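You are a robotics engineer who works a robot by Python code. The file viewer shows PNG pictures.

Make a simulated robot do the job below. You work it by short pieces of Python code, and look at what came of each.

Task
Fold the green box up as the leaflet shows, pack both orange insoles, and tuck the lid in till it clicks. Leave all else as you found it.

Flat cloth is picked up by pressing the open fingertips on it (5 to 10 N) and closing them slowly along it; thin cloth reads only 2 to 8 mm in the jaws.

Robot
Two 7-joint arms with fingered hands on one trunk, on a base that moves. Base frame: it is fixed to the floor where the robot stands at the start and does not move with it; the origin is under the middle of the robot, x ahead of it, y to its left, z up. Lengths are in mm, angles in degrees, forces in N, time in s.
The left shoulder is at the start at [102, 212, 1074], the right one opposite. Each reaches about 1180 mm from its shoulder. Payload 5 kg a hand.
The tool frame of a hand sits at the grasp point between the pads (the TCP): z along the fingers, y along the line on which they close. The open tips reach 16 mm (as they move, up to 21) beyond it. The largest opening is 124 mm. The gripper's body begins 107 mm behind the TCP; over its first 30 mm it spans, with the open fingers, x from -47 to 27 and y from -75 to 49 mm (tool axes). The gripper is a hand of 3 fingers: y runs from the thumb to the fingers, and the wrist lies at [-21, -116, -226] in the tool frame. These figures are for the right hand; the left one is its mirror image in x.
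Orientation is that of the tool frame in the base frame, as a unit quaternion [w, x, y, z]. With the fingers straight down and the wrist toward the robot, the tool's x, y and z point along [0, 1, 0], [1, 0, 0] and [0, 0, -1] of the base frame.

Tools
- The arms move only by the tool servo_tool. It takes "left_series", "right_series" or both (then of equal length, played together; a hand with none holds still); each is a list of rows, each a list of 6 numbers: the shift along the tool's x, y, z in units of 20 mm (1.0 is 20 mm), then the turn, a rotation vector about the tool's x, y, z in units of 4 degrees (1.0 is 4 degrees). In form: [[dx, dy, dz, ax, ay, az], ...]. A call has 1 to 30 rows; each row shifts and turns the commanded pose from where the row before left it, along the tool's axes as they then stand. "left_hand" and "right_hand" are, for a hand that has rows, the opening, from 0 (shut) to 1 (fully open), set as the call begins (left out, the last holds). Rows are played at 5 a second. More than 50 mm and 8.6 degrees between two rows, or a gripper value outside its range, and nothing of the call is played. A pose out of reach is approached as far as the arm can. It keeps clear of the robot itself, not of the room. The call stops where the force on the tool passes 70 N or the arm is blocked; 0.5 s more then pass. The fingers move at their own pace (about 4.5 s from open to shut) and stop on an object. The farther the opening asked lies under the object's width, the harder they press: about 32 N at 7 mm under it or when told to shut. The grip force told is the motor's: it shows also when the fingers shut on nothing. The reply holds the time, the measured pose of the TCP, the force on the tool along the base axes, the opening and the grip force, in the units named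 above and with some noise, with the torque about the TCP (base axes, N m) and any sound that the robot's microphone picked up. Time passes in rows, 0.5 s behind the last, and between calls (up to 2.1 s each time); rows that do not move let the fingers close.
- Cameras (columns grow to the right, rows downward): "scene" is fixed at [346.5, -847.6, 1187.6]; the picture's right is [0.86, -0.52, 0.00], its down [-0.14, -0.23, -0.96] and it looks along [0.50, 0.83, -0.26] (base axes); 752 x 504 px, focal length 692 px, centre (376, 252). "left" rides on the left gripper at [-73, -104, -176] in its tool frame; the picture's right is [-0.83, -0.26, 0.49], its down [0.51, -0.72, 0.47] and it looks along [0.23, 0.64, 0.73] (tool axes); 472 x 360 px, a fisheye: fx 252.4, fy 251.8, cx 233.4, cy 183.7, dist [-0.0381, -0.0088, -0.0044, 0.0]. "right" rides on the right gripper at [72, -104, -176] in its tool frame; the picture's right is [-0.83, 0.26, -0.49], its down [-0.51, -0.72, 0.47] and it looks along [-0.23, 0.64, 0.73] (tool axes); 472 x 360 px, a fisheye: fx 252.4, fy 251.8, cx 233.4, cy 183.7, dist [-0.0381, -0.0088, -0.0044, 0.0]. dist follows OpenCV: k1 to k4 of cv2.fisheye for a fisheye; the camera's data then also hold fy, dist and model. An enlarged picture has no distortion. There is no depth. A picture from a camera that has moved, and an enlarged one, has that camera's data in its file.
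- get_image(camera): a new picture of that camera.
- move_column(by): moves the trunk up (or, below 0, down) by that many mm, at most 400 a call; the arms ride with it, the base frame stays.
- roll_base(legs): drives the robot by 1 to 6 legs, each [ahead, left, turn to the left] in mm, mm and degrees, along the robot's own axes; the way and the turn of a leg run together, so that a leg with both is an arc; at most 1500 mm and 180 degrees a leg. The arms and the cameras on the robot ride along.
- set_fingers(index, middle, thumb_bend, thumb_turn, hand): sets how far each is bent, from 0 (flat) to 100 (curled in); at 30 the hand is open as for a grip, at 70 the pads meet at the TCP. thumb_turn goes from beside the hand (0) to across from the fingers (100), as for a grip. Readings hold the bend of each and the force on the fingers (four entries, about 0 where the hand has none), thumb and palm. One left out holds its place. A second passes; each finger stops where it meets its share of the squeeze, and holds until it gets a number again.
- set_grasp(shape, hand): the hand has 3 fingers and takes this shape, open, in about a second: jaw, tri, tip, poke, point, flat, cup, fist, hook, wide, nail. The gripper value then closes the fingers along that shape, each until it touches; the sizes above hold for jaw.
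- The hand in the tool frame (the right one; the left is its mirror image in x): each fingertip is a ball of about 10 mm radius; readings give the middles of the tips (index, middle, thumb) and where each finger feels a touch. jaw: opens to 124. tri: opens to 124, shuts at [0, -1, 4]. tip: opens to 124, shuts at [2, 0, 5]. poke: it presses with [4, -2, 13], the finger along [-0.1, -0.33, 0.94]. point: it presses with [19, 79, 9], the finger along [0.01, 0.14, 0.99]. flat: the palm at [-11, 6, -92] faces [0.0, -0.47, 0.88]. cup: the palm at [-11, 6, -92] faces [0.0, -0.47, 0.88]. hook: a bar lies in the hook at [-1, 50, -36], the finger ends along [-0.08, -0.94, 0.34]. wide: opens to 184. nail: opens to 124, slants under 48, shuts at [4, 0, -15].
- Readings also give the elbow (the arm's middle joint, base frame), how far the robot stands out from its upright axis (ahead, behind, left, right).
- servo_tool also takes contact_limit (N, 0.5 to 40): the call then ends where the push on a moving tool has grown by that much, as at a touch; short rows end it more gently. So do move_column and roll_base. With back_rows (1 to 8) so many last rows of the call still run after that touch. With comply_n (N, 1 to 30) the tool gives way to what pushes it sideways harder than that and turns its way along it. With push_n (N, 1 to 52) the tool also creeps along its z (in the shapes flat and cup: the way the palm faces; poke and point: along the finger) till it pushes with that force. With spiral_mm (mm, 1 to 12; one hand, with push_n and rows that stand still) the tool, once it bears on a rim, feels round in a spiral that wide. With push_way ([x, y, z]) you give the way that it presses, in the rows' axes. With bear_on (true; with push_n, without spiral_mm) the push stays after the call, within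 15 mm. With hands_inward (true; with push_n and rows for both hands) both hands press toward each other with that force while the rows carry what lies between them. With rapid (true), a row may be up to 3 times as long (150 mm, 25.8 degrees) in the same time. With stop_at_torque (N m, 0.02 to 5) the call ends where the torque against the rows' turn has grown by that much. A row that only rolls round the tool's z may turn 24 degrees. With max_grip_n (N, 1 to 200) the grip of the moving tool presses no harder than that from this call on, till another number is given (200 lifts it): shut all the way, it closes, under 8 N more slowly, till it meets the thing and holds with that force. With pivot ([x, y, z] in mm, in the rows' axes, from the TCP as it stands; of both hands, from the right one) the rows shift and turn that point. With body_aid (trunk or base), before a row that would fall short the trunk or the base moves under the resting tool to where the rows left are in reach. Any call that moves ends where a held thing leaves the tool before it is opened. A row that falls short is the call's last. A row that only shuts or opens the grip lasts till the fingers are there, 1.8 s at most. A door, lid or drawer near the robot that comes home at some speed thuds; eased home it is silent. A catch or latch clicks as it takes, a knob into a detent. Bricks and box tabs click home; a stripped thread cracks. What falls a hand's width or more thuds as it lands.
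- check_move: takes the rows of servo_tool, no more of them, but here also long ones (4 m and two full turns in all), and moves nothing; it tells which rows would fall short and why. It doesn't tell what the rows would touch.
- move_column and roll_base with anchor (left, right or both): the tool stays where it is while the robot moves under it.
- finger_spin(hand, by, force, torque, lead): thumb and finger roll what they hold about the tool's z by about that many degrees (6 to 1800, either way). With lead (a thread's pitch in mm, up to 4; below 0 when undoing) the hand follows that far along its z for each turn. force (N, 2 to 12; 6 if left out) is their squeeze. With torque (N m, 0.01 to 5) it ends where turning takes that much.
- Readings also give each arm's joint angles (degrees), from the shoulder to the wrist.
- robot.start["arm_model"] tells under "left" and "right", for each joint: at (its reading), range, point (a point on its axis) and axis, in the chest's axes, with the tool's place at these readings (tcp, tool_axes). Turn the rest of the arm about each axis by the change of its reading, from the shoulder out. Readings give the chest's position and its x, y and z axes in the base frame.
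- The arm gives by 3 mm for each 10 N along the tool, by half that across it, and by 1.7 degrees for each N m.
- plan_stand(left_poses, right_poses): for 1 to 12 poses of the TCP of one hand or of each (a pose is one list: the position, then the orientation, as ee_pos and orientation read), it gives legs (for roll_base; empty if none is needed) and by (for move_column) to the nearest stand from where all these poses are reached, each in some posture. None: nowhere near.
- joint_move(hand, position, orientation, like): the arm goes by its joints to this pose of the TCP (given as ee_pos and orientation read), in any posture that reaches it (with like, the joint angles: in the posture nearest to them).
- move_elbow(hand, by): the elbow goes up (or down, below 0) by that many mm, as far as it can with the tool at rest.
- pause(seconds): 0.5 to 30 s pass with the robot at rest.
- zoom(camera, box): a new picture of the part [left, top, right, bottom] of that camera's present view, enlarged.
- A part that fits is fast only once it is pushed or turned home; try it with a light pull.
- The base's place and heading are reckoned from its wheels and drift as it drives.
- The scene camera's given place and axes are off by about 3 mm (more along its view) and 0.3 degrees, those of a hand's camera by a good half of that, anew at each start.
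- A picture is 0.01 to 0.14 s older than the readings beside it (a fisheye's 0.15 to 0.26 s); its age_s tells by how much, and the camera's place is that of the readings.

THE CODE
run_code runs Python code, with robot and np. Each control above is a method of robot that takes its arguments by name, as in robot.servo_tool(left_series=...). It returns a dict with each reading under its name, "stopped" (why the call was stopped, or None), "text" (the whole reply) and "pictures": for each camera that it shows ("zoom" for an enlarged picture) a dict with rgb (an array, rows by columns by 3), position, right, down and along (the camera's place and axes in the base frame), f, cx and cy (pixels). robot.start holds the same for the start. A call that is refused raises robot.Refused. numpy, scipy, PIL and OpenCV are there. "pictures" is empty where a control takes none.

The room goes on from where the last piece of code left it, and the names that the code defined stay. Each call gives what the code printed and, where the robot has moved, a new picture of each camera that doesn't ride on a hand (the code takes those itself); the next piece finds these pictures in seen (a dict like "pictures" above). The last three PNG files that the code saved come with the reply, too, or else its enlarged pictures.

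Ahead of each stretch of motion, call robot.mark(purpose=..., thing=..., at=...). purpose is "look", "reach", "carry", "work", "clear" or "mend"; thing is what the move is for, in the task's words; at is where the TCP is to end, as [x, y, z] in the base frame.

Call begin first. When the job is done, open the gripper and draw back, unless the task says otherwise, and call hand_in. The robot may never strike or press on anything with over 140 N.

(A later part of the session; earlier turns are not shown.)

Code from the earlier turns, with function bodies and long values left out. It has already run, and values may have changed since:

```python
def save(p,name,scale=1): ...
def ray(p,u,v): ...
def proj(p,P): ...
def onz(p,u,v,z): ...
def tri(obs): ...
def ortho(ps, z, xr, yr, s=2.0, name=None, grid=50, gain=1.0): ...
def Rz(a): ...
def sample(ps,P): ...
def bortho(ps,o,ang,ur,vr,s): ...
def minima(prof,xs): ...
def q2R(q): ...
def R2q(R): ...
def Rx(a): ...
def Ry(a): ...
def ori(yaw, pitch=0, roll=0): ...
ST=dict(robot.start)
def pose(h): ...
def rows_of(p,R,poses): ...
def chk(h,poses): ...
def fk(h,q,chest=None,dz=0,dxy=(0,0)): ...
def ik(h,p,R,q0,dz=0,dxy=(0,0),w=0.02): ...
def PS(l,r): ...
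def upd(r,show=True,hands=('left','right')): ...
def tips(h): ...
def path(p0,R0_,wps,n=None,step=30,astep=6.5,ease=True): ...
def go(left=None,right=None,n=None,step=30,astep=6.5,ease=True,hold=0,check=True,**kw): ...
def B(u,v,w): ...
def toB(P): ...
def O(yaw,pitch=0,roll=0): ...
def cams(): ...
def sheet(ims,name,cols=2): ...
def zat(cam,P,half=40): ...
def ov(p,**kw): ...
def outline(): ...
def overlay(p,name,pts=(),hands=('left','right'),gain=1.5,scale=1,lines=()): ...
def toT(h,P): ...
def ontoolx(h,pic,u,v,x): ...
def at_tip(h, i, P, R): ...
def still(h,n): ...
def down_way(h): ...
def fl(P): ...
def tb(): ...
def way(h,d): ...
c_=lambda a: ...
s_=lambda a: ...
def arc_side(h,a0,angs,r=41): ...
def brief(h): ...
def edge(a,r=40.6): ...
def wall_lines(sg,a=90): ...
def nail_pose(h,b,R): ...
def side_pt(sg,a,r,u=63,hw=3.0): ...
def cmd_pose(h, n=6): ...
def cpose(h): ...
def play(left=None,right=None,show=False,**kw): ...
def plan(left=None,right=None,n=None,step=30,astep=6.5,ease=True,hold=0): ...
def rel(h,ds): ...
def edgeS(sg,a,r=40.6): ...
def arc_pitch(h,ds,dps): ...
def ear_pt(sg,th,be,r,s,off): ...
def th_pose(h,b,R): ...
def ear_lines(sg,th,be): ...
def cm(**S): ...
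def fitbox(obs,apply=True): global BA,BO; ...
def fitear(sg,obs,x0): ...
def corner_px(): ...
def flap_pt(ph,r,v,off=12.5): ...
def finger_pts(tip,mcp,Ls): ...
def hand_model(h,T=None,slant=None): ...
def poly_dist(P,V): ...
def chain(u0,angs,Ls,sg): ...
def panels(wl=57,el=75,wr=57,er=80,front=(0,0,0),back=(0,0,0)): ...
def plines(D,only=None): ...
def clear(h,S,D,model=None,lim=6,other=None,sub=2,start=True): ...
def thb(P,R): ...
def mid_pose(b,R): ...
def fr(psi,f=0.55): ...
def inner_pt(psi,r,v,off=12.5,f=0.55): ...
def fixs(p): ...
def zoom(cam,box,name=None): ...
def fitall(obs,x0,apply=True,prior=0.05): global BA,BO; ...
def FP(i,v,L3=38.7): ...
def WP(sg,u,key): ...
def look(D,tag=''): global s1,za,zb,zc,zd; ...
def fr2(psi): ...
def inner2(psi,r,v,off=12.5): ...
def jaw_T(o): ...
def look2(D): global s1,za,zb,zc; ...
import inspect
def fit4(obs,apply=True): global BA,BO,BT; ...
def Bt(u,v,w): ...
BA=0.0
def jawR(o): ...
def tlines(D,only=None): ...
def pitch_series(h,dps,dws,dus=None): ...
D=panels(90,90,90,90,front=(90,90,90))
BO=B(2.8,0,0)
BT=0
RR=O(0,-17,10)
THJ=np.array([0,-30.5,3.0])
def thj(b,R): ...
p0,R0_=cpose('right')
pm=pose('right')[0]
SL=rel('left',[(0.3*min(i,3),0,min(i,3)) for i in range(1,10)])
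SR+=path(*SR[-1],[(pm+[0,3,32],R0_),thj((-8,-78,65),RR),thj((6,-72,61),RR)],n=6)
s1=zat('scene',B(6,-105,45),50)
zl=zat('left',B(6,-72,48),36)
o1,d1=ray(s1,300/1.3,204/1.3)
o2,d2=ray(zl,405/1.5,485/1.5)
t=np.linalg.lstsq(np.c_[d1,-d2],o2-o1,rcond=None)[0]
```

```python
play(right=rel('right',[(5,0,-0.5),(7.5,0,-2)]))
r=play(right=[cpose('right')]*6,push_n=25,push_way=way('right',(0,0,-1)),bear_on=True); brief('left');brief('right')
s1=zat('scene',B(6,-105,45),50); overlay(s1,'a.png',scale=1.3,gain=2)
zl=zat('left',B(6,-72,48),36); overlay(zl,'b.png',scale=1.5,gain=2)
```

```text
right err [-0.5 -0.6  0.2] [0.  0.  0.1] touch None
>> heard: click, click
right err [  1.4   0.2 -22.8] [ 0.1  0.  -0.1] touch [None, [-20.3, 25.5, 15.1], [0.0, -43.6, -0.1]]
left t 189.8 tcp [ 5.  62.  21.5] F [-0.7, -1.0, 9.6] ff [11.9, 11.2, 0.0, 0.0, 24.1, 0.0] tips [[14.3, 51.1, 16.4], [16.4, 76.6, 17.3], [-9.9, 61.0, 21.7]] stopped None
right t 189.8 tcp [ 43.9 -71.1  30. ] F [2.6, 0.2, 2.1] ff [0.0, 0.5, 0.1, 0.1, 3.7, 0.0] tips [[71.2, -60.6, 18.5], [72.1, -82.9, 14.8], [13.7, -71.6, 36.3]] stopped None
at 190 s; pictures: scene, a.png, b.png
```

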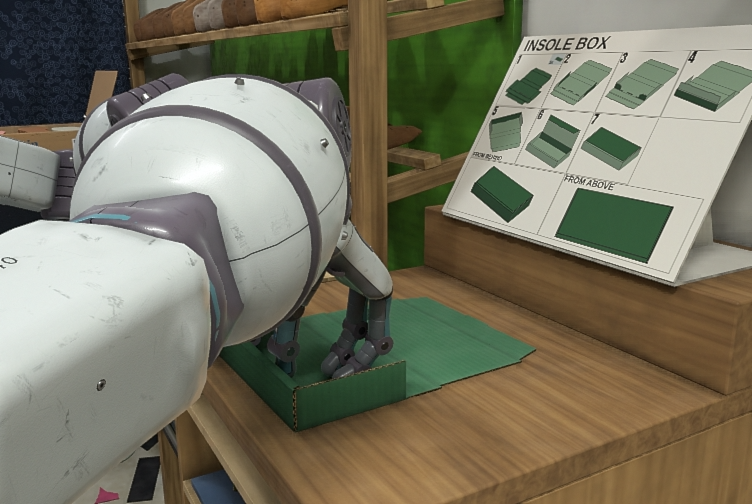

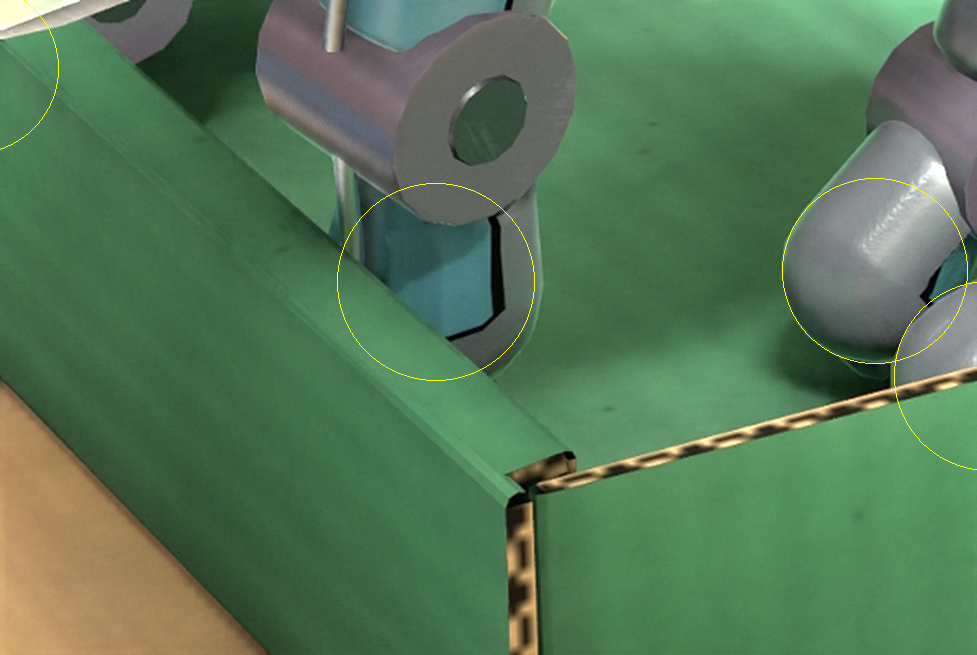

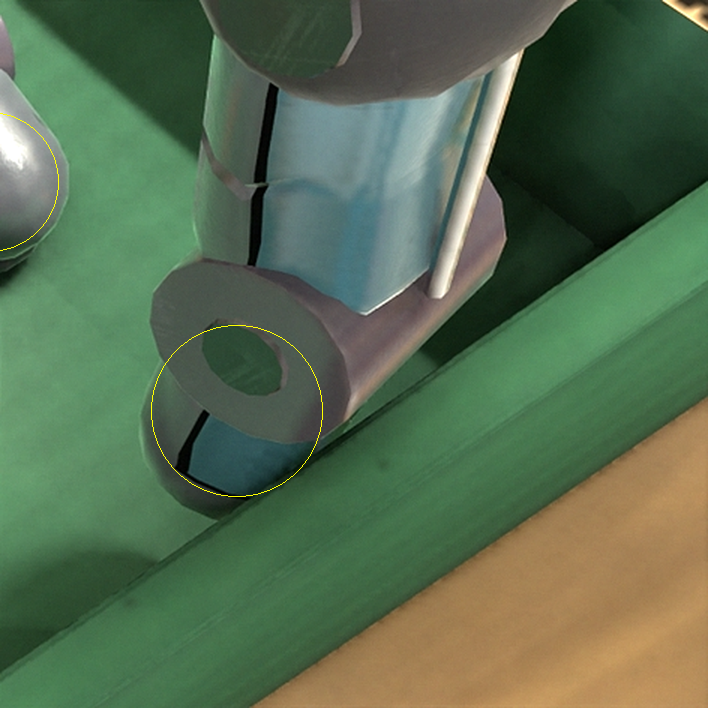

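```python
sA=zoom('scene',[270,280,550,440]); overlay(sA,'a.png',scale=2,gain=1.8,hands=())
IX=np.array([2,38.2,-8.5]); NAILT=[[2,38.2,-8.5],[-13.5,-3.5,-56.8],[1.9,-39.1,-9.5]]
MN=hand_model('right',NAILT)
def ix(b,R): return (B(*b)-R@IX,R)
for pit in(-25,-18,-10):
  for yaw in(0,15):
    S=[ix((200,-40,120),O(yaw,pit,8)),ix((345,-20,105),O(yaw,pit,8)),ix((345,-20,55),O(yaw,pit,8)),ix((315,-20,25),O(yaw,pit,8))]
    t=robot.check_move(right_series=rows_of(*cpose('right'),S))['text']; print(pit,yaw,t[:200].replace('\n',' '))
    clear('right',S[1:],{},model=MN,lim=25,start=False,other=False)
```

```text
-25 0 every row is in reach right fingertips at the last pose, as now bent (base frame): [[880.0, -184.0, 878.0], [881.0, -207.0, 874.0], [826.0, -199.0, 904.0]]
right 0 {'riser': ('index2', 20.0), 'leaflet': ('index1', 6.2)}
right 1 {'riser': ('index1', 1.3), 'leaflet': ('index1', -6.8)}
right 2 {'riser': ('index1', 15.2), 'leaflet': ('index1', 7.0), 'table': ('indexN', 14.2)}
-25 15 every row is in reach right fingertips at the last pose, as now bent (base frame): [[879.0, -188.0, 878.0], [886.0, -209.0, 874.0], [830.0, -216.0, 904.0]]
right 0 {'riser': ('index2', 21.2), 'leaflet': ('index1', 8.1)}
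right 1 {'riser': ('index1', 2.9), 'leaflet': ('index1', -4.9)}
right 2 {'riser': ('middle1', 13.0), 'leaflet': ('middle1', 3.9), 'table': ('indexN', 14.2)}
-18 0 every row is in reach right fingertips at the last pose, as now bent (base frame): [[881.0, -184.0, 876.0], [882.0, -207.0, 873.0], [824.0, -198.0, 895.0]]
right 0 {'riser': ('index2', 24.6), 'leaflet': ('index1', 11.6)}
right 1 {'riser': ('index1', 6.0), 'leaflet': ('index1', -1.0)}
right 2 {'riser': ('index1', 21.0), 'leaflet': ('index1', 14.7), 'table': ('indexN', 13.3)}
-18 15 every row is in reach right fingertips at the last pose, as now bent (base frame): [[880.0, -187.0, 876.0], [887.0, -209.0, 873.0], [828.0, -215.0, 895.0]]
right 0 {'leaflet': ('index1', 13.2)}
right 1 {'riser': ('index1', 7.6), 'leaflet': ('index1', 0.4)}
right 2 {'riser': ('index1', 22.6), 'leaflet': ('middle1', 14.1), 'table': ('indexN', 13.3)}
-10 0 every row is in reach right fingertips at the last pose, as now bent (base frame): [[883.0, -184.0, 874.0], [884.0, -206.0, 871.0], [823.0, -196.0, 886.0]]
right 0 {'leaflet': ('index1', 18.1)}
right 1 {'riser': ('index1', 10.6), 'leaflet': ('index1', 4.8)}
right 2 {'leaflet': ('index1', 22.3), 'table': ('indexN', 12.5)}
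-10 15 every row is in reach right fingertips at the last pose, as now bent (base frame): [[881.0, -187.0, 874.0], [888.0, -208.0, 871.0], [827.0, -214.0, 886.0]]
right 0 {'leaflet': ('index1', 19.3)}
right 1 {'riser': ('index1', 11.7), 'leaflet': ('index1', 5.9)}
right 2 {'leaflet': ('index1', 23.1), 'table': ('indexN', 12.5)}
at 190 s; pictures: scene, a.png
```

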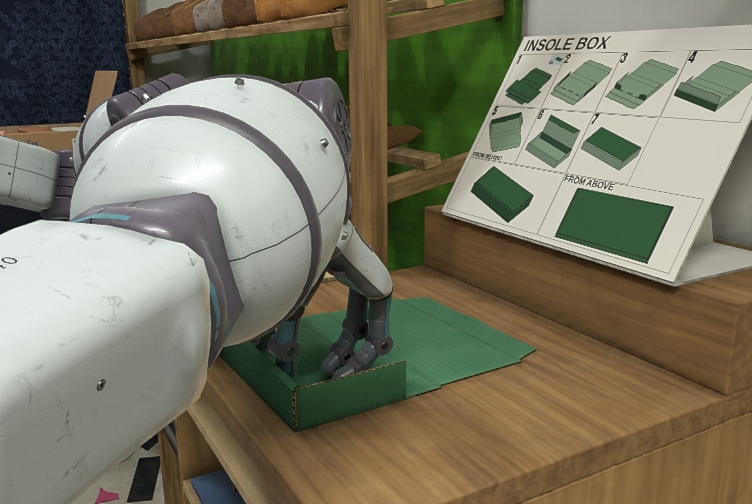

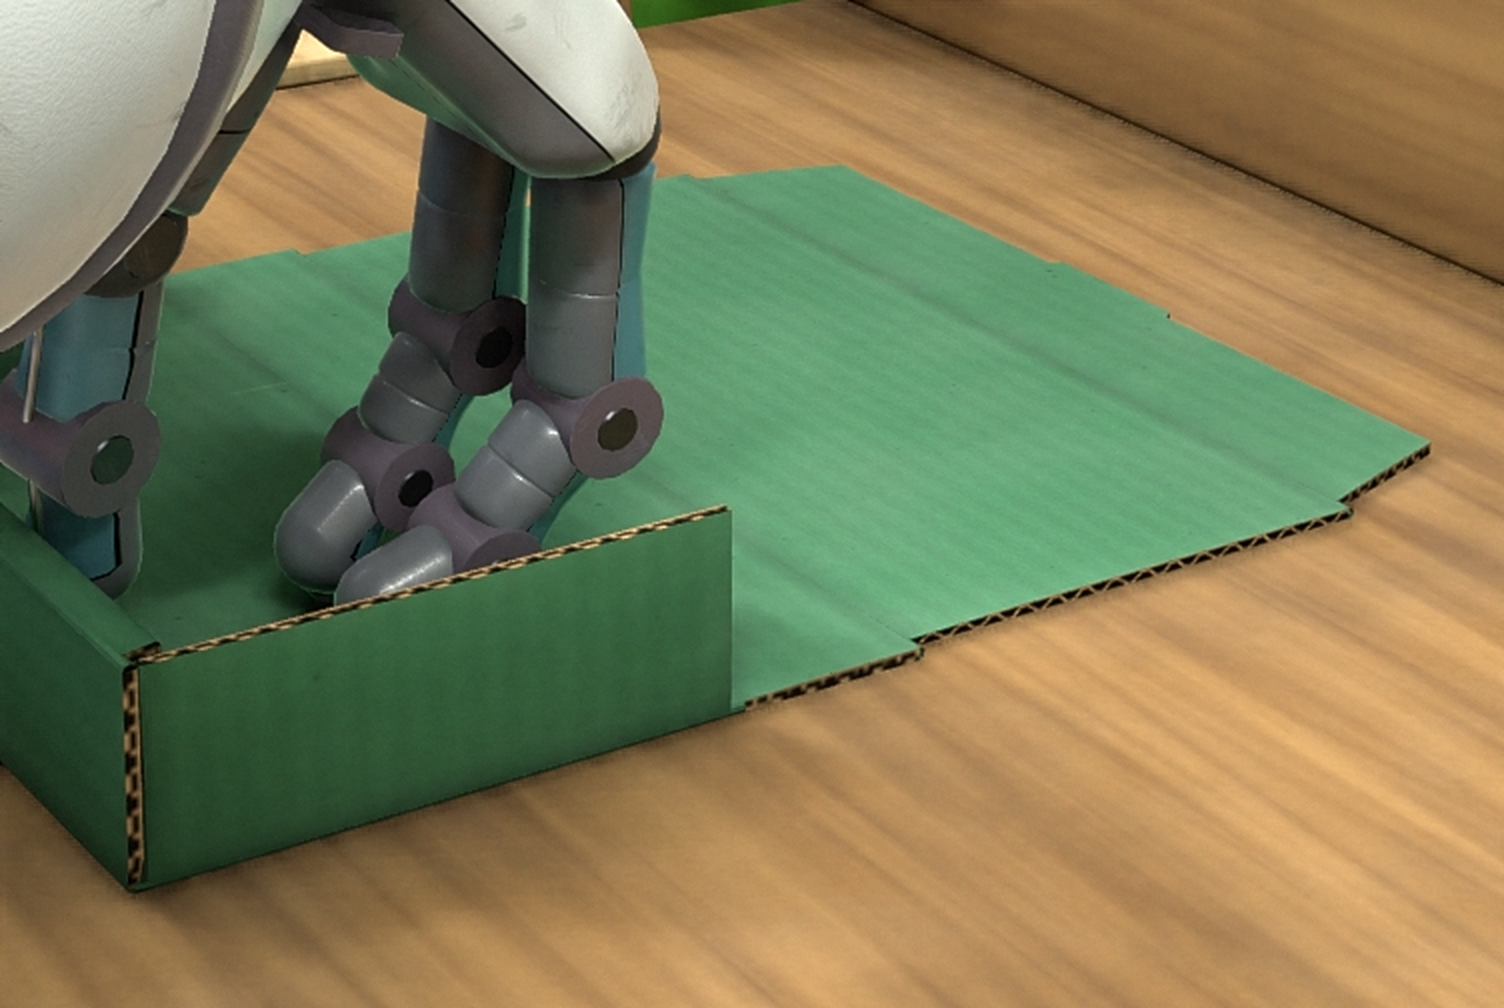

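```python
P_=[(133,891,(-1.5,-132.5,0)),(731,511,(123.5,-133,43)),(731,711,(123.5,-133,2)),(921,647,(168,-131.2,3)),(1352,509,(284.7,-126.7,3)),(1431,444,(325.2,-110,3)),(842,166,(325.2,110,3)),(688,176,(284.7,126.7,3)),(294,250,(168,131.2,3))]
fitbox([(sA,u/2,v/2,b) for u,v,b in P_])
brief('left');brief('right'); print(toB(cpose('left')[0]),toB(cpose('right')[0]))
robot.mark(purpose='reach',thing='tuck flap of the lid',at=fl(ix((316,-35,118),O(0,-17,8))[0]))
pm,Rm=pose('right')
S=path(*cpose('right'),[(pm+[5,0,22],Rm),(pm+[45,5,62],Rm)],n=4)
cm(right=S); play(right=S)
upd(robot.set_grasp(shape='nail',hand='right'),False); brief('right'); brief('left')
```

```text
fit [ 573.75 -186.68    0.83] [1.9 1.  0.5 0.6 0.9 0.9 1.4 0.6 0.7]
left t 189.8 tcp [ 6.3 62.  21.5] F [-0.7, -1.0, 9.6] ff [11.9, 11.2, 0.0, 0.0, 24.1, 0.0] tips [[16.0, 51.4, 16.4], [17.2, 77.0, 17.3], [-8.5, 60.4, 21.7]] stopped None
right t 189.8 tcp [ 49.9 -69.6  30. ] F [2.6, 0.2, 2.1] ff [0.0, 0.5, 0.1, 0.1, 3.7, 0.0] tips [[76.9, -58.2, 18.5], [78.5, -80.4, 14.8], [19.8, -71.2, 36.3]] stopped None
[ 5.24083913 61.42844953 17.81673759] [ 48.33808174 -69.62616885  27.91357204]
right err [ 1.2 -1.7  0.7] [-0.2 -0.2  0. ] touch None
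right t 192.5 tcp [ 96.2 -67.1  92.8] F [0.2, 0.1, -0.6] ff [0.1, 0.0, 0.1, 0.0, 0.0, 0.0] tips [[161.5, -60.3, 70.3], [108.2, -88.2, 139.7], [26.8, -72.7, 110.2]] stopped None
left t 192.5 tcp [ 6.2 62.  21.6] F [-0.8, 0.8, 7.7] ff [11.8, 10.7, 0.1, 0.1, 23.5, 0.0] tips [[15.9, 51.4, 16.5], [17.1, 77.0, 17.4], [-7.8, 61.2, 21.6]] stopped None
at 193 s; pictures: scene
```

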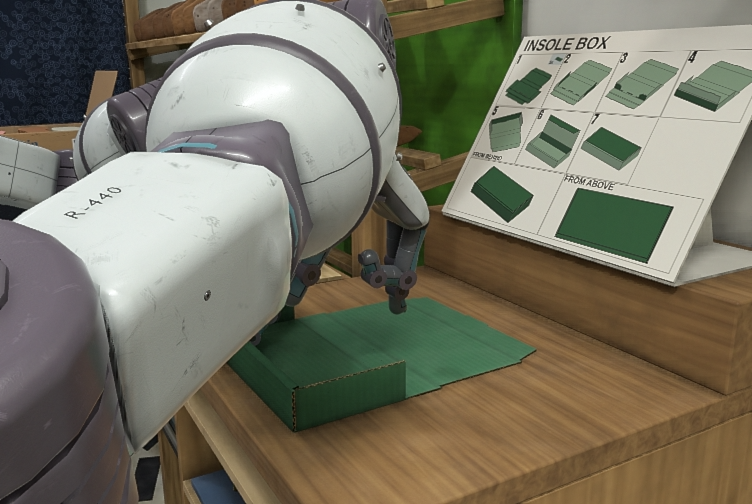

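```python
n=11
pl,Rl=cpose('left')
Rl1=Rz(BA)@Ry(-20)@Rz(-BA)@Rl
SL=[(B(5.5,61.8,20.5),Rl)]+path(B(5.5,61.8,20.5),Rl,[(B(-12.3,61.8,22.3),Rl1)],n=n-1)
RN=O(0,-17,8)
SR=path(*cpose('right'),[ix((230,-45,108),RN),ix((314,-35,115),RN)],n=n)
clear('right',SR,{},model=MN,other=SL,lim=20); cm(left=SL,right=SR)
r=play(left=SL,right=SR,right_hand=0.45)
BO=B(-13,0,0); brief('left');brief('right'); print(ST['left_wrist_torque'],ST['right_fingertips'])
sA=zoom('scene',[260,240,560,440]); overlay(sA,'a.png',scale=2,gain=1.8)
l,r_=cams(); sheet([ov(l,gain=1.5,scale=2),ov(r_,gain=1.5,scale=2)],'c.png')
```

```text
left err [ 1.2  1.2 -0.1] [0.  0.  0.1] touch [[-9.4, 7.6, 4.0], [15.0, 2.0, 0.0], [-1.2, -3.7, 2.7]]
right err [-1.4  0.5 -2.4] [-0.   0.6 -0. ] touch None
left t 195.4 tcp [ 2.  63.  22.2] F [0.1, 0.8, 3.5] ff [12.7, 9.0, 0.0, 0.0, 21.2, 0.1] tips [[14.3, 51.9, 19.5], [13.5, 78.6, 21.8], [-10.2, 60.1, 18.7]] stopped None
right t 195.4 tcp [286.5 -36.9 115.3] F [-0.3, 0.1, -1.3] ff [0.1, 0.0, 0.0, 0.1, 0.1, 0.1] tips [[324.7, -34.6, 112.0], [300.7, -57.1, 168.6], [251.7, -37.8, 136.2]] stopped None
[-0.07, 0.09, -0.04] [[1.9, 37.5, -8.1], [-12.6, -3.3, -57.3], [1.9, -39.5, -9.4]]
at 195 s; pictures: scene, a.png, c.png
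```

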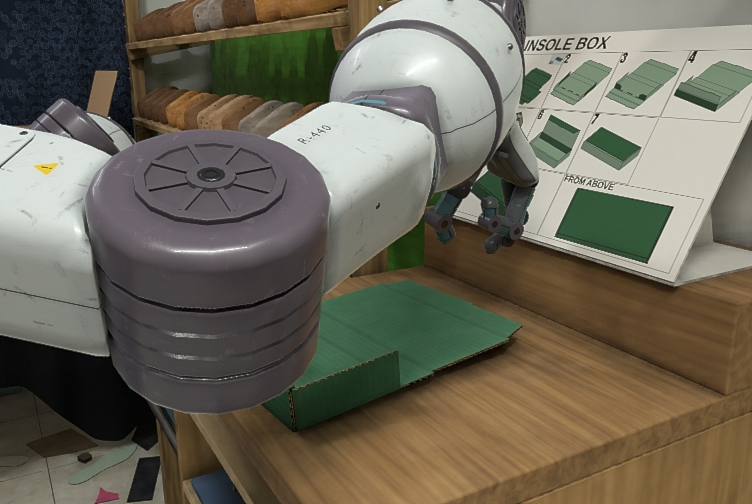

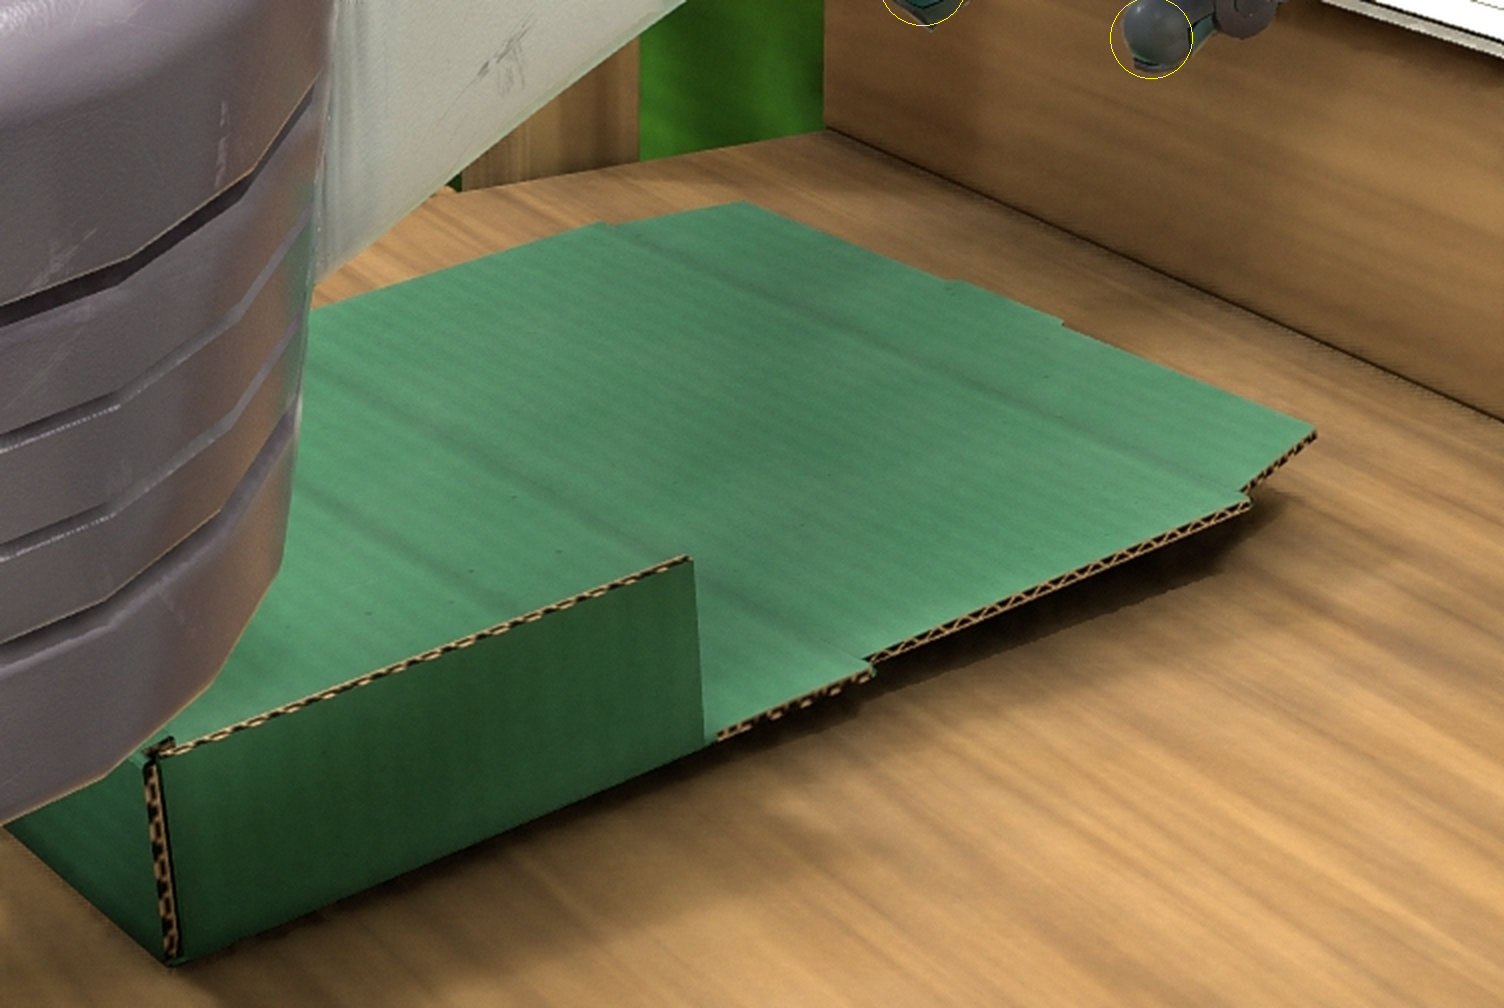

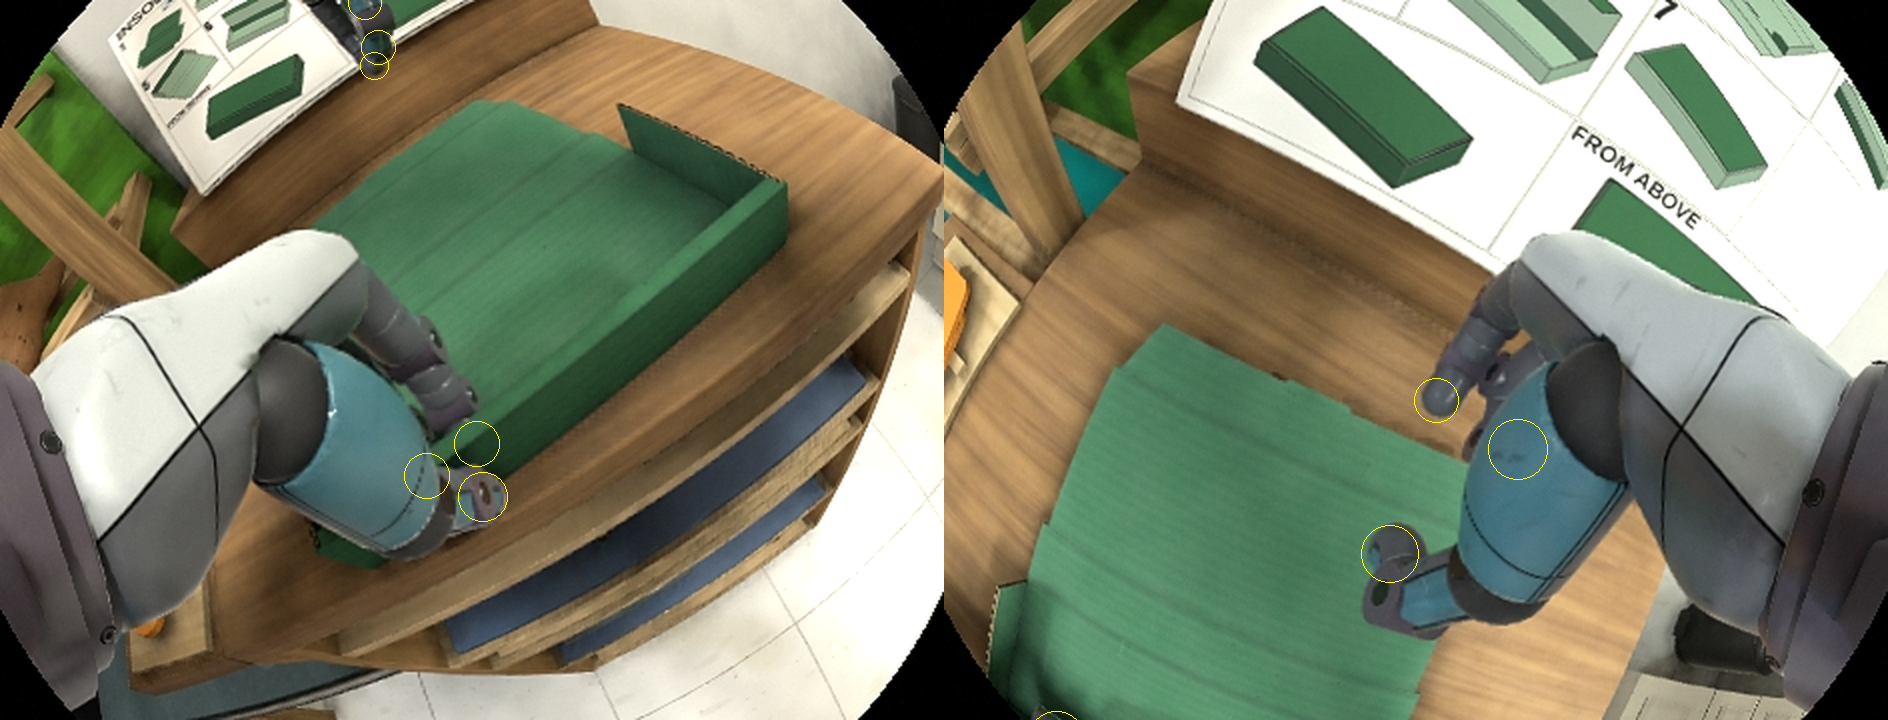

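```python
P_=[(170,967,(-1.5,-132.5,0)),(692,561,(123.5,-133,43)),(704,741,(123.5,-133,2)),(874,667,(168,-131.2,3)),(1250,498,(284.7,-126.7,3)),(1316,427,(325.2,-110,3)),(745,202,(325.2,110,3)),(602,221,(284.7,126.7,3))]
fit4([(sA,u/2,v/2,b) for u,v,b in P_]+[(r_,(1163-944)/2,324/2,(325.2,110,3)),(r_,(1114-944)/2,368/2,(284.7,126.7,3)),(l,618/2,103/2,(123.5,-131.4,43))])
print(toB(Bt(325,-35,0)))
brief('left');brief('right')
z=zat('left',B(10,62,35),40); overlay(z,'b.png',scale=1.6,gain=2.2)
```

```text
fit [ 562.46 -189.87    4.63    4.35] [3.6 1.1 1.7 1.1 0.3 0.6 0.7 0.8 2.7 1.9 0.7]
[324.06363456 -35.          24.65280419]
left t 195.4 tcp [ 4.7 65.8 22.2] F [0.1, 0.8, 3.5] ff [12.7, 9.0, 0.0, 0.0, 21.2, 0.1] tips [[16.3, 54.0, 19.5], [17.2, 80.7, 21.8], [-7.6, 63.7, 18.7]] stopped None
right t 195.4 tcp [282.  -52.6 115.3] F [-0.3, 0.1, -1.3] ff [0.1, 0.0, 0.0, 0.1, 0.1, 0.1] tips [[320.3, -52.9, 112.0], [294.8, -73.8, 168.6], [247.2, -51.3, 136.2]] stopped None
at 195 s; pictures: b.png
```

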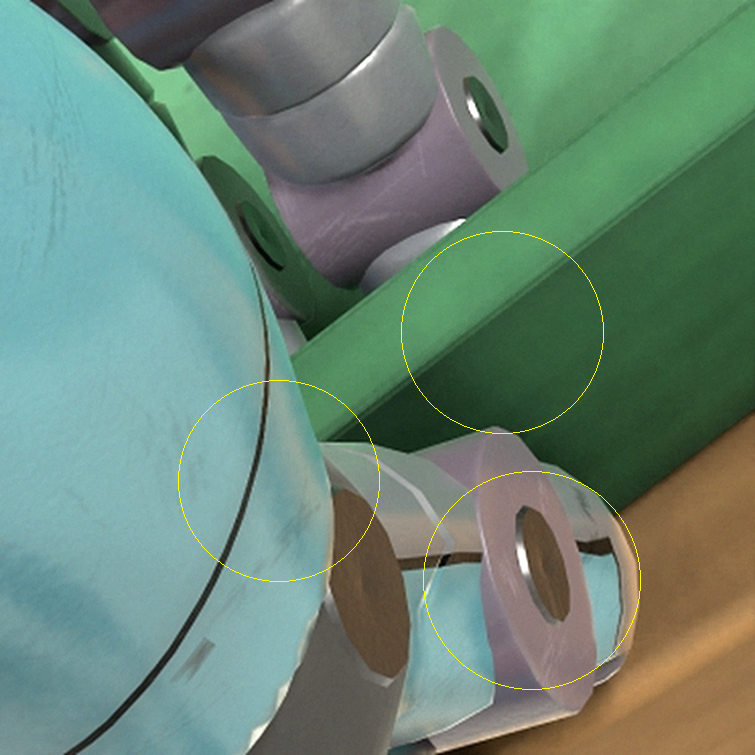

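```python
n=5
SL=pitch_series('left',[1.5,4.5,7.5,10.5,12],[0.2,0.5,0.8,1,1],[-0.4,-1.2,-2,-2.8,-3.2])
RN=O(0,-17,8)
SR=path(*cpose('right'),[ix((335,-42,90),RN),ix((338,-36,64),RN)],n=n)
clear('right',SR,{},model=MN,other=SL,lim=20); cm(left=SL,right=SR)
r=play(left=SL,right=SR); brief('left');brief('right'); print(ST['left_wrist_torque'])
sA=zoom('scene',[260,240,560,440]); overlay(sA,'a.png',scale=2,gain=1.8)
l,r_=cams(); sheet([ov(l,gain=1.5,scale=2),ov(r_,gain=1.5,scale=2)],'c.png')
```

```text
right 4 {'leaflet': ('index1', 19.2)}
right 5 {'leaflet': ('index1', 19.4)}
left err [ 0.5 -1.1 -0.1] [ 0.1  0.3 -0.2] touch [[-10.5, 6.7, 3.8], [15.3, 2.9, -0.1], [-1.7, -3.7, 2.7]]
right err [-0.9 -0.1 -0.3] [ 0.3 -0.2 -0.3] touch None
left t 197.4 tcp [ 0.9 64.  22.9] F [0.1, -0.2, 0.2] ff [12.1, 8.6, 0.0, 0.1, 20.9, 0.0] tips [[12.8, 52.1, 22.7], [13.3, 78.8, 25.1], [-10.4, 62.0, 17.0]] stopped None
right t 197.4 tcp [298.1 -38.4  66.4] F [0.5, 0.0, -0.3] ff [0.0, 0.0, 0.0, 0.1, 0.0, 0.0] tips [[336.4, -36.2, 63.7], [311.4, -59.0, 119.8], [263.0, -39.3, 86.8]] stopped None
[-0.05, 0.06, -0.05]
at 197 s; pictures: scene, a.png, c.png
```

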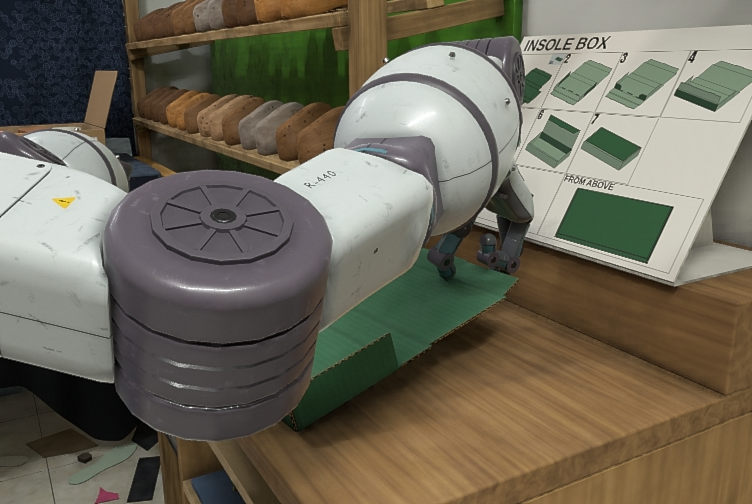

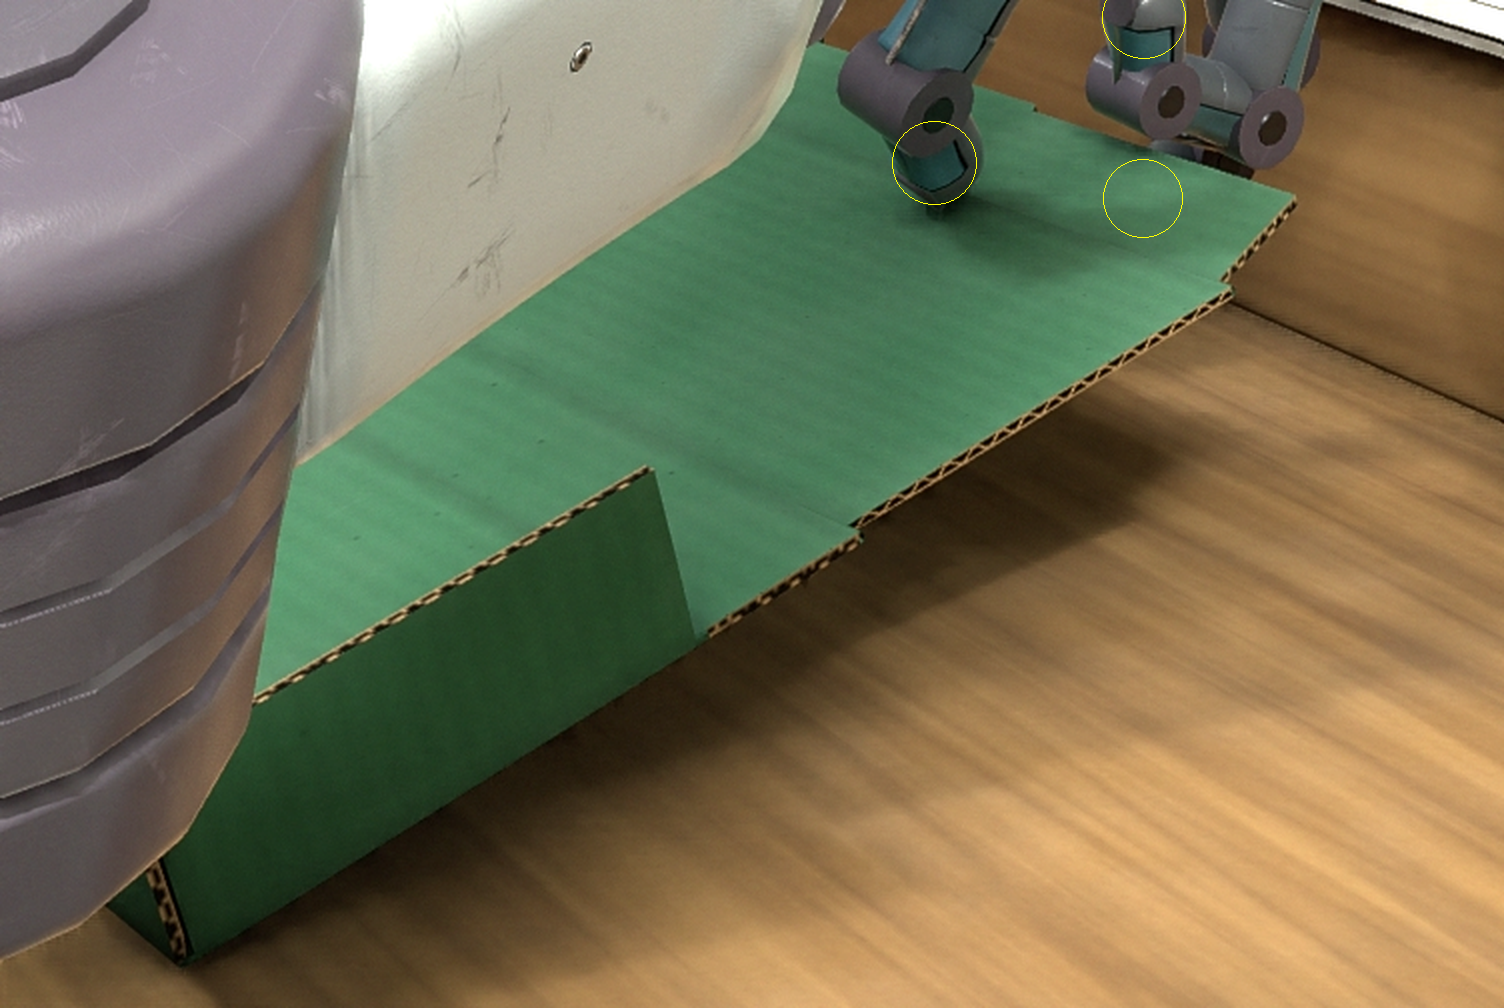

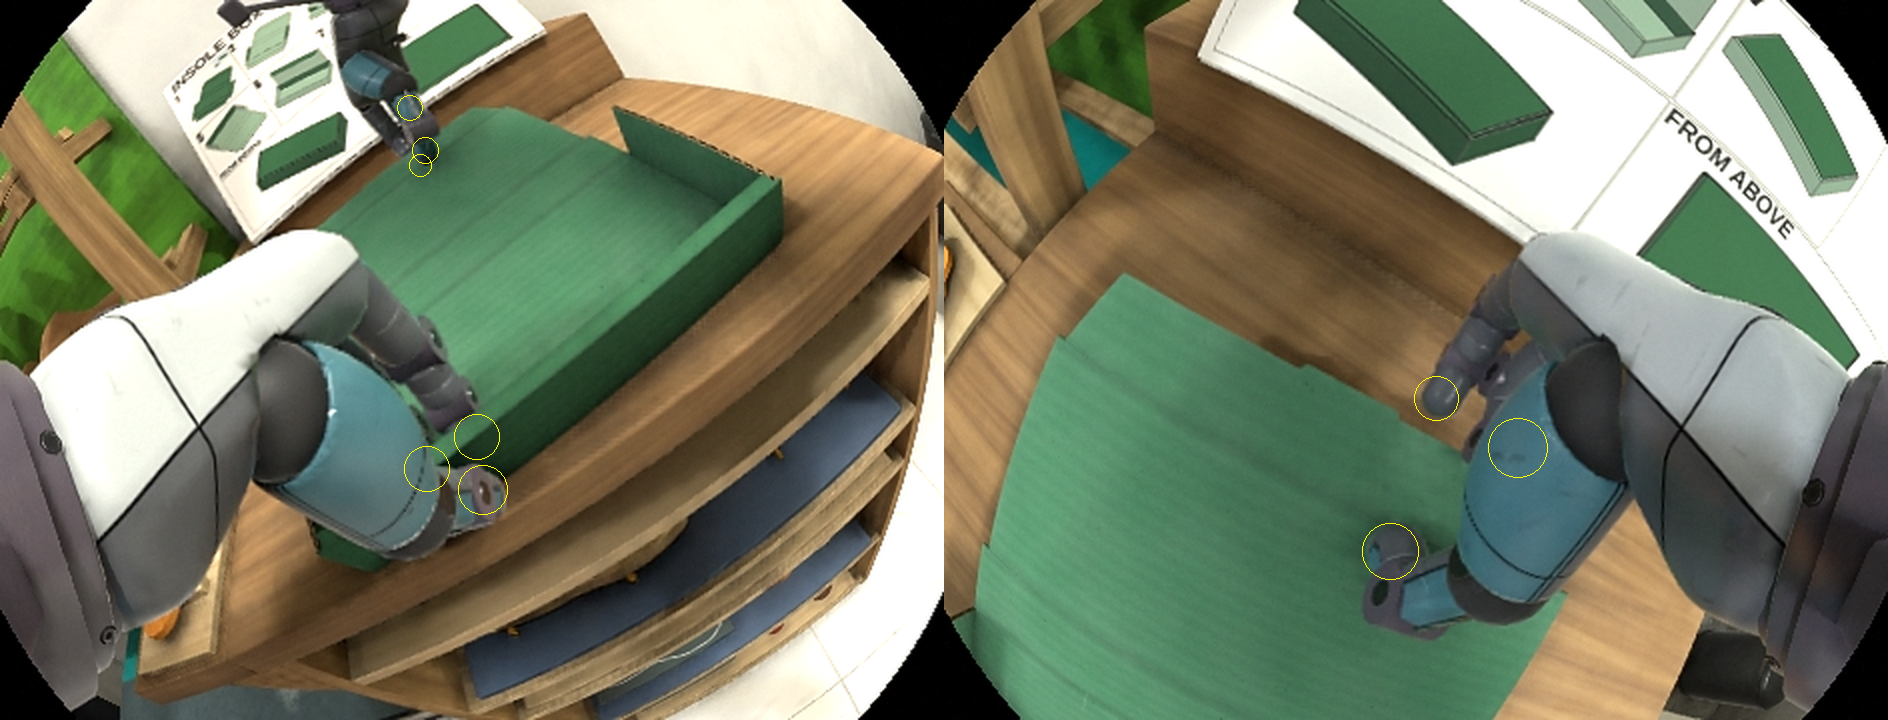

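```python
P_=[(182,965,(-1.5,-132.5,0)),(653,472,(123.5,-133,43)),(695,640,(123.5,-133,2)),(860,534,(168,-131.2,3)),(1231,286,(284.7,-126.7,3)),(1295,195,(325.2,-110,3))]
fit4([(sA,u/2,v/2,b) for u,v,b in P_]+[(r_,(1124-944)/2,273/2,(325.2,110,3)),(r_,(1058-944)/2,336/2,(284.7,126.7,3)),(r_,(984-944)/2,543/2,(168,131.2,3)),(l,613/2,106/2,(123.5,-131.4,43))])
ball=toB(Bt(284.7+30,-33,-10.5)); print('edge',toB(Bt(325.2,-35,0)),'ball',ball)
brief('left');brief('right')
def tpanels(c=0,b=0,a=0,t=0):
    D=panels(90,90,90,90,front=(90,90,90),back=(a,b,c))
    return {k_:[tuple(Ry(-t)@np.array(v,float)) for v in V] for k_,V in D.items()}
Dt=tpanels(t=BT)
RN=O(0,-17,8)
clear('right',[ix(ball+[20,0,2],RN),ix(ball,RN)],Dt,model=MN,lim=12)
# left pressing pose candidates
JS=[[-8,10,5],[16,10,5],[0,-11,4]]; ML=hand_model('left',JS)
def orb(c,r=31,off=11.5): return (284.7+r*c_(c)+off*s_(c),-33,1.5+r*s_(c)-off*c_(c))
cs=[40,60,80,100,120,140,160,175]; ps=np.interp(cs,[40,175],[-17,-5])
SRo=[ix(orb(c),O(0,p,8)) for c,p in zip(cs,ps)]
for yaw,pit,rol,v in((0,12,-20,35),(0,12,-20,45),(15,12,-25,35),(0,12,-30,35),(-15,15,-25,45)):
    RL=O(yaw,pit,rol); PL=(B(226,v,15.5)-RL@np.array(JS[1]),RL)
    print(yaw,pit,rol,v,toB(np.array(JS)@RL.T+PL[0]).round(0).tolist(), robot.check_move(left_series=rows_of(*cpose('left'),[(B(10,65,80),pose('left')[1]),(PL[0]+[0,0,70],RL),PL]))['text'][:60])
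    clear('right',SRo,[{}]*len(cs),model=MN,other=[PL]*len(cs),start=False,lim=6)
    clear('left',[PL]*len(cs),[{'flap':tpanels(c=c)['flap']} for c in cs],model=ML,other=False,start=False,lim=6)
```

```text
fit [ 563.6  -189.75    5.28   14.79] [3.3 0.9 1.5 1.  0.7 0.5 2.6 1.2 0.7 0.6]
edge [314.41970739 -35.          83.03786852] ball [306.94889155 -33.          70.2048287 ]
left t 197.4 tcp [ 0.5 64.  22.9] F [0.1, -0.2, 0.2] ff [12.1, 8.6, 0.0, 0.1, 20.9, 0.0] tips [[12.2, 52.0, 22.7], [13.1, 78.7, 25.1], [-10.9, 62.1, 17.0]] stopped None
right t 197.4 tcp [296.5 -41.8  66.4] F [0.5, 0.0, -0.3] ff [0.0, 0.0, 0.0, 0.1, 0.0, 0.0] tips [[334.8, -40.1, 63.7], [309.5, -62.5, 119.8], [261.4, -42.3, 86.8]] stopped None
right 1 {'lid': ('thumbN', 5.8), 'flap': ('middle2', 4.0)}
right 2 {'flap': ('middle1', 0.0)}
0 12 -20 35 [[226.0, 12.0, 24.0], [226.0, 35.0, 15.0], [205.0, 19.0, 18.0]] every row is in reach
left fingertips at the last pose, as n
right 0 {'table': ('indexN', 0.8)}
right 7 {'table': ('indexN', 2.8), 'hand': ('cam', 12.1)}
left 0 {'table': ('middleN', 1.8)}
left 1 {'table': ('middleN', 1.8)}
left 2 {'table': ('middleN', 1.8)}
left 3 {'table': ('middleN', 1.8)}
left 4 {'table': ('middleN', 1.8)}
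left 5 {'flap': ('middle2', 2.2), 'table': ('middleN', 1.8)}
left 6 {'flap': ('middle2', 4.6), 'table': ('middleN', 1.8)}
left 7 {'table': ('middleN', 1.8)}
0 12 -20 45 [[226.0, 22.0, 24.0], [226.0, 45.0, 15.0], [205.0, 29.0, 18.0]] every row is in reach
left fingertips at the last pose, as n
right 0 {'table': ('indexN', 0.8)}
right 7 {'table': ('indexN', 2.8)}
left 0 {'table': ('middleN', 1.8)}
left 1 {'table': ('middleN', 1.8)}
left 2 {'table': ('middleN', 1.8)}
left 3 {'table': ('middleN', 1.8)}
left 4 {'table': ('middleN', 1.8)}
left 5 {'flap': ('middle2', 2.2), 'table': ('middleN', 1.8)}
left 6 {'flap': ('middle2', 4.6), 'table': ('middleN', 1.8)}
left 7 {'table': ('middleN', 1.8)}
15 12 -25 35 [[232.0, 14.0, 26.0], [226.0, 35.0, 15.0], [210.0, 14.0, 19.0]] every row is in reach
left fingertips at the last pose, as n
right 0 {'table': ('indexN', 0.8)}
right 6 {'hand': ('cam', 13.6)}
right 7 {'table': ('indexN', 2.8), 'hand': ('cam', 4.1)}
left 0 {'table': ('middleN', 1.9)}
left 1 {'table': ('middleN', 1.9)}
left 2 {'table': ('middleN', 1.9)}
left 3 {'table': ('middleN', 1.9)}
left 4 {'table': ('middleN', 1.9)}
left 5 {'flap': ('middle2', 4.3), 'table': ('middleN', 1.9)}
left 6 {'flap': ('middle2', 5.2), 'table': ('middleN', 1.9)}
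left 7 {'table': ('middleN', 1.9)}
0 12 -30 35 [[226.0, 14.0, 27.0], [226.0, 35.0, 15.0], [205.0, 19.0, 21.0]] every row is in reach
left fingertips at the last pose, as n
right 0 {'table': ('indexN', 0.8)}
right 7 {'table': ('indexN', 2.8)}
left 0 {'table': ('middleN', 2.1)}
left 1 {'table': ('middleN', 2.1)}
left 2 {'table': ('middleN', 2.1)}
left 3 {'table': ('middleN', 2.1)}
left 4 {'table': ('middleN', 2.1)}
left 5 {'flap': ('middle2', 1.7), 'table': ('middleN', 2.1)}
left 6 {'flap': ('middle2', 3.5), 'table': ('middleN', 2.1)}
left 7 {'table': ('middleN', 2.1)}
-15 15 -25 45 [[220.0, 24.0, 26.0], [226.0, 45.0, 15.0], [202.0, 34.0, 18.0]] every row is in reach
left fingertips at the last pose, as n
right 0 {'table': ('indexN', 0.8)}
right 7 {'table': ('indexN', 2.8)}
left 0 {'table': ('middleN', 2.0)}
left 1 {'table': ('middleN', 2.0)}
left 2 {'table': ('middleN', 2.0)}
left 3 {'table': ('middleN', 2.0)}
left 4 {'table': ('middleN', 2.0)}
left 5 {'flap': ('middle2', 1.6), 'table': ('middleN', 2.0)}
left 6 {'flap': ('middle2', 4.4), 'table': ('middleN', 2.0)}
left 7 {'table': ('middleN', 2.0)}
at 197 s; pictures: scene
```

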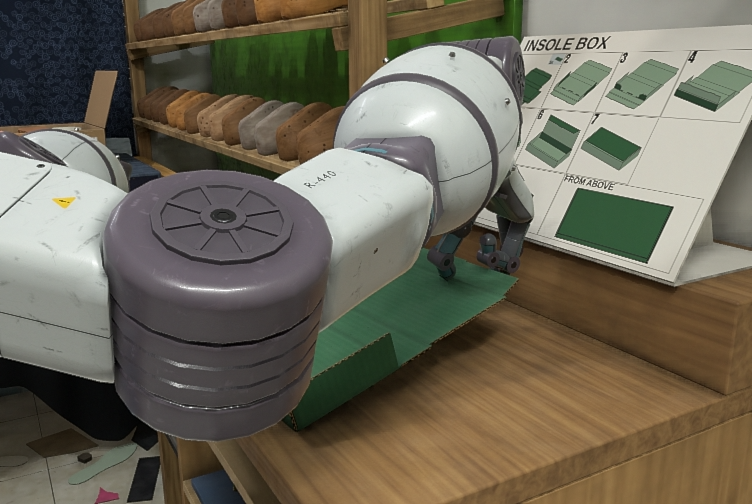

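```python
p,R=pose('right')
for nm,u,v in(('PIP',1272,128),('DIP',1170,103)):
    o,d=ray(sA,u/2,v/2); ot=R.T@(o-p); dt=R.T@d
    for xx in(-26,-29):
        T=ot+dt*(xx-ot[0])/dt[0]; T[0]=-15; print(nm,xx,T.round(1),(toB(p+R@T)-toB(tips('right')[0])).round(1))
print(finger_pts(np.array(NAILT[1]),np.array([-15,48,-99.]),[59,36,21]))
```

```text
PIP -26 [-15.   40.5 -38.8] [ 11.3 -21.   25.8]
PIP -29 [-15.   36.6 -39.5] [  7.9 -21.2  27.6]
DIP -26 [-15.    0.7 -40.6] [-26.3 -22.3  38.9]
DIP -29 [-15.   -2.9 -41.3] [-29.5 -22.5  40.6]
[array([-15.,  48., -99.]), array([-14.1       ,  43.07756067, -40.20570103]), array([-13.725     ,   7.11001442, -38.6774286 ]), array([-13.5,  -3.5, -56.8])]
at 197 s; pictures: none, as the robot has not moved
```

```python
ball=toB(Bt(284.7+33,-33,-10)); RN=O(0,-17,8)
SR=[ix(ball+d,RN) for d in((18,-4,-6),(6,-1,-4),(0,0,-1),(-0.5,0,0.5))]
robot.mark(purpose='reach',thing='tuck flap of the lid',at=fl(SR[-1][0]))
cm(right=SR); play(right=SR); brief('right')
z=zat('right',B(*ball),30); s1=zat('scene',B(*ball),60)
sheet([ov(z,gain=1.8,scale=1.5),ov(s1,gain=1.8)],'b.png')
```

```text
right err [-0.6 -1.  -0.5] [ 0.1 -0.3 -0. ] touch None
right t 198.5 tcp [269.5 -36.3  74.2] F [0.0, 0.3, -0.2] ff [0.1, 0.1, 0.0, 0.0, 0.0, 0.0] tips [[307.7, -34.0, 71.5], [282.8, -56.6, 127.7], [234.4, -37.3, 94.6]] stopped None
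at 198 s; pictures: scene, b.png
```

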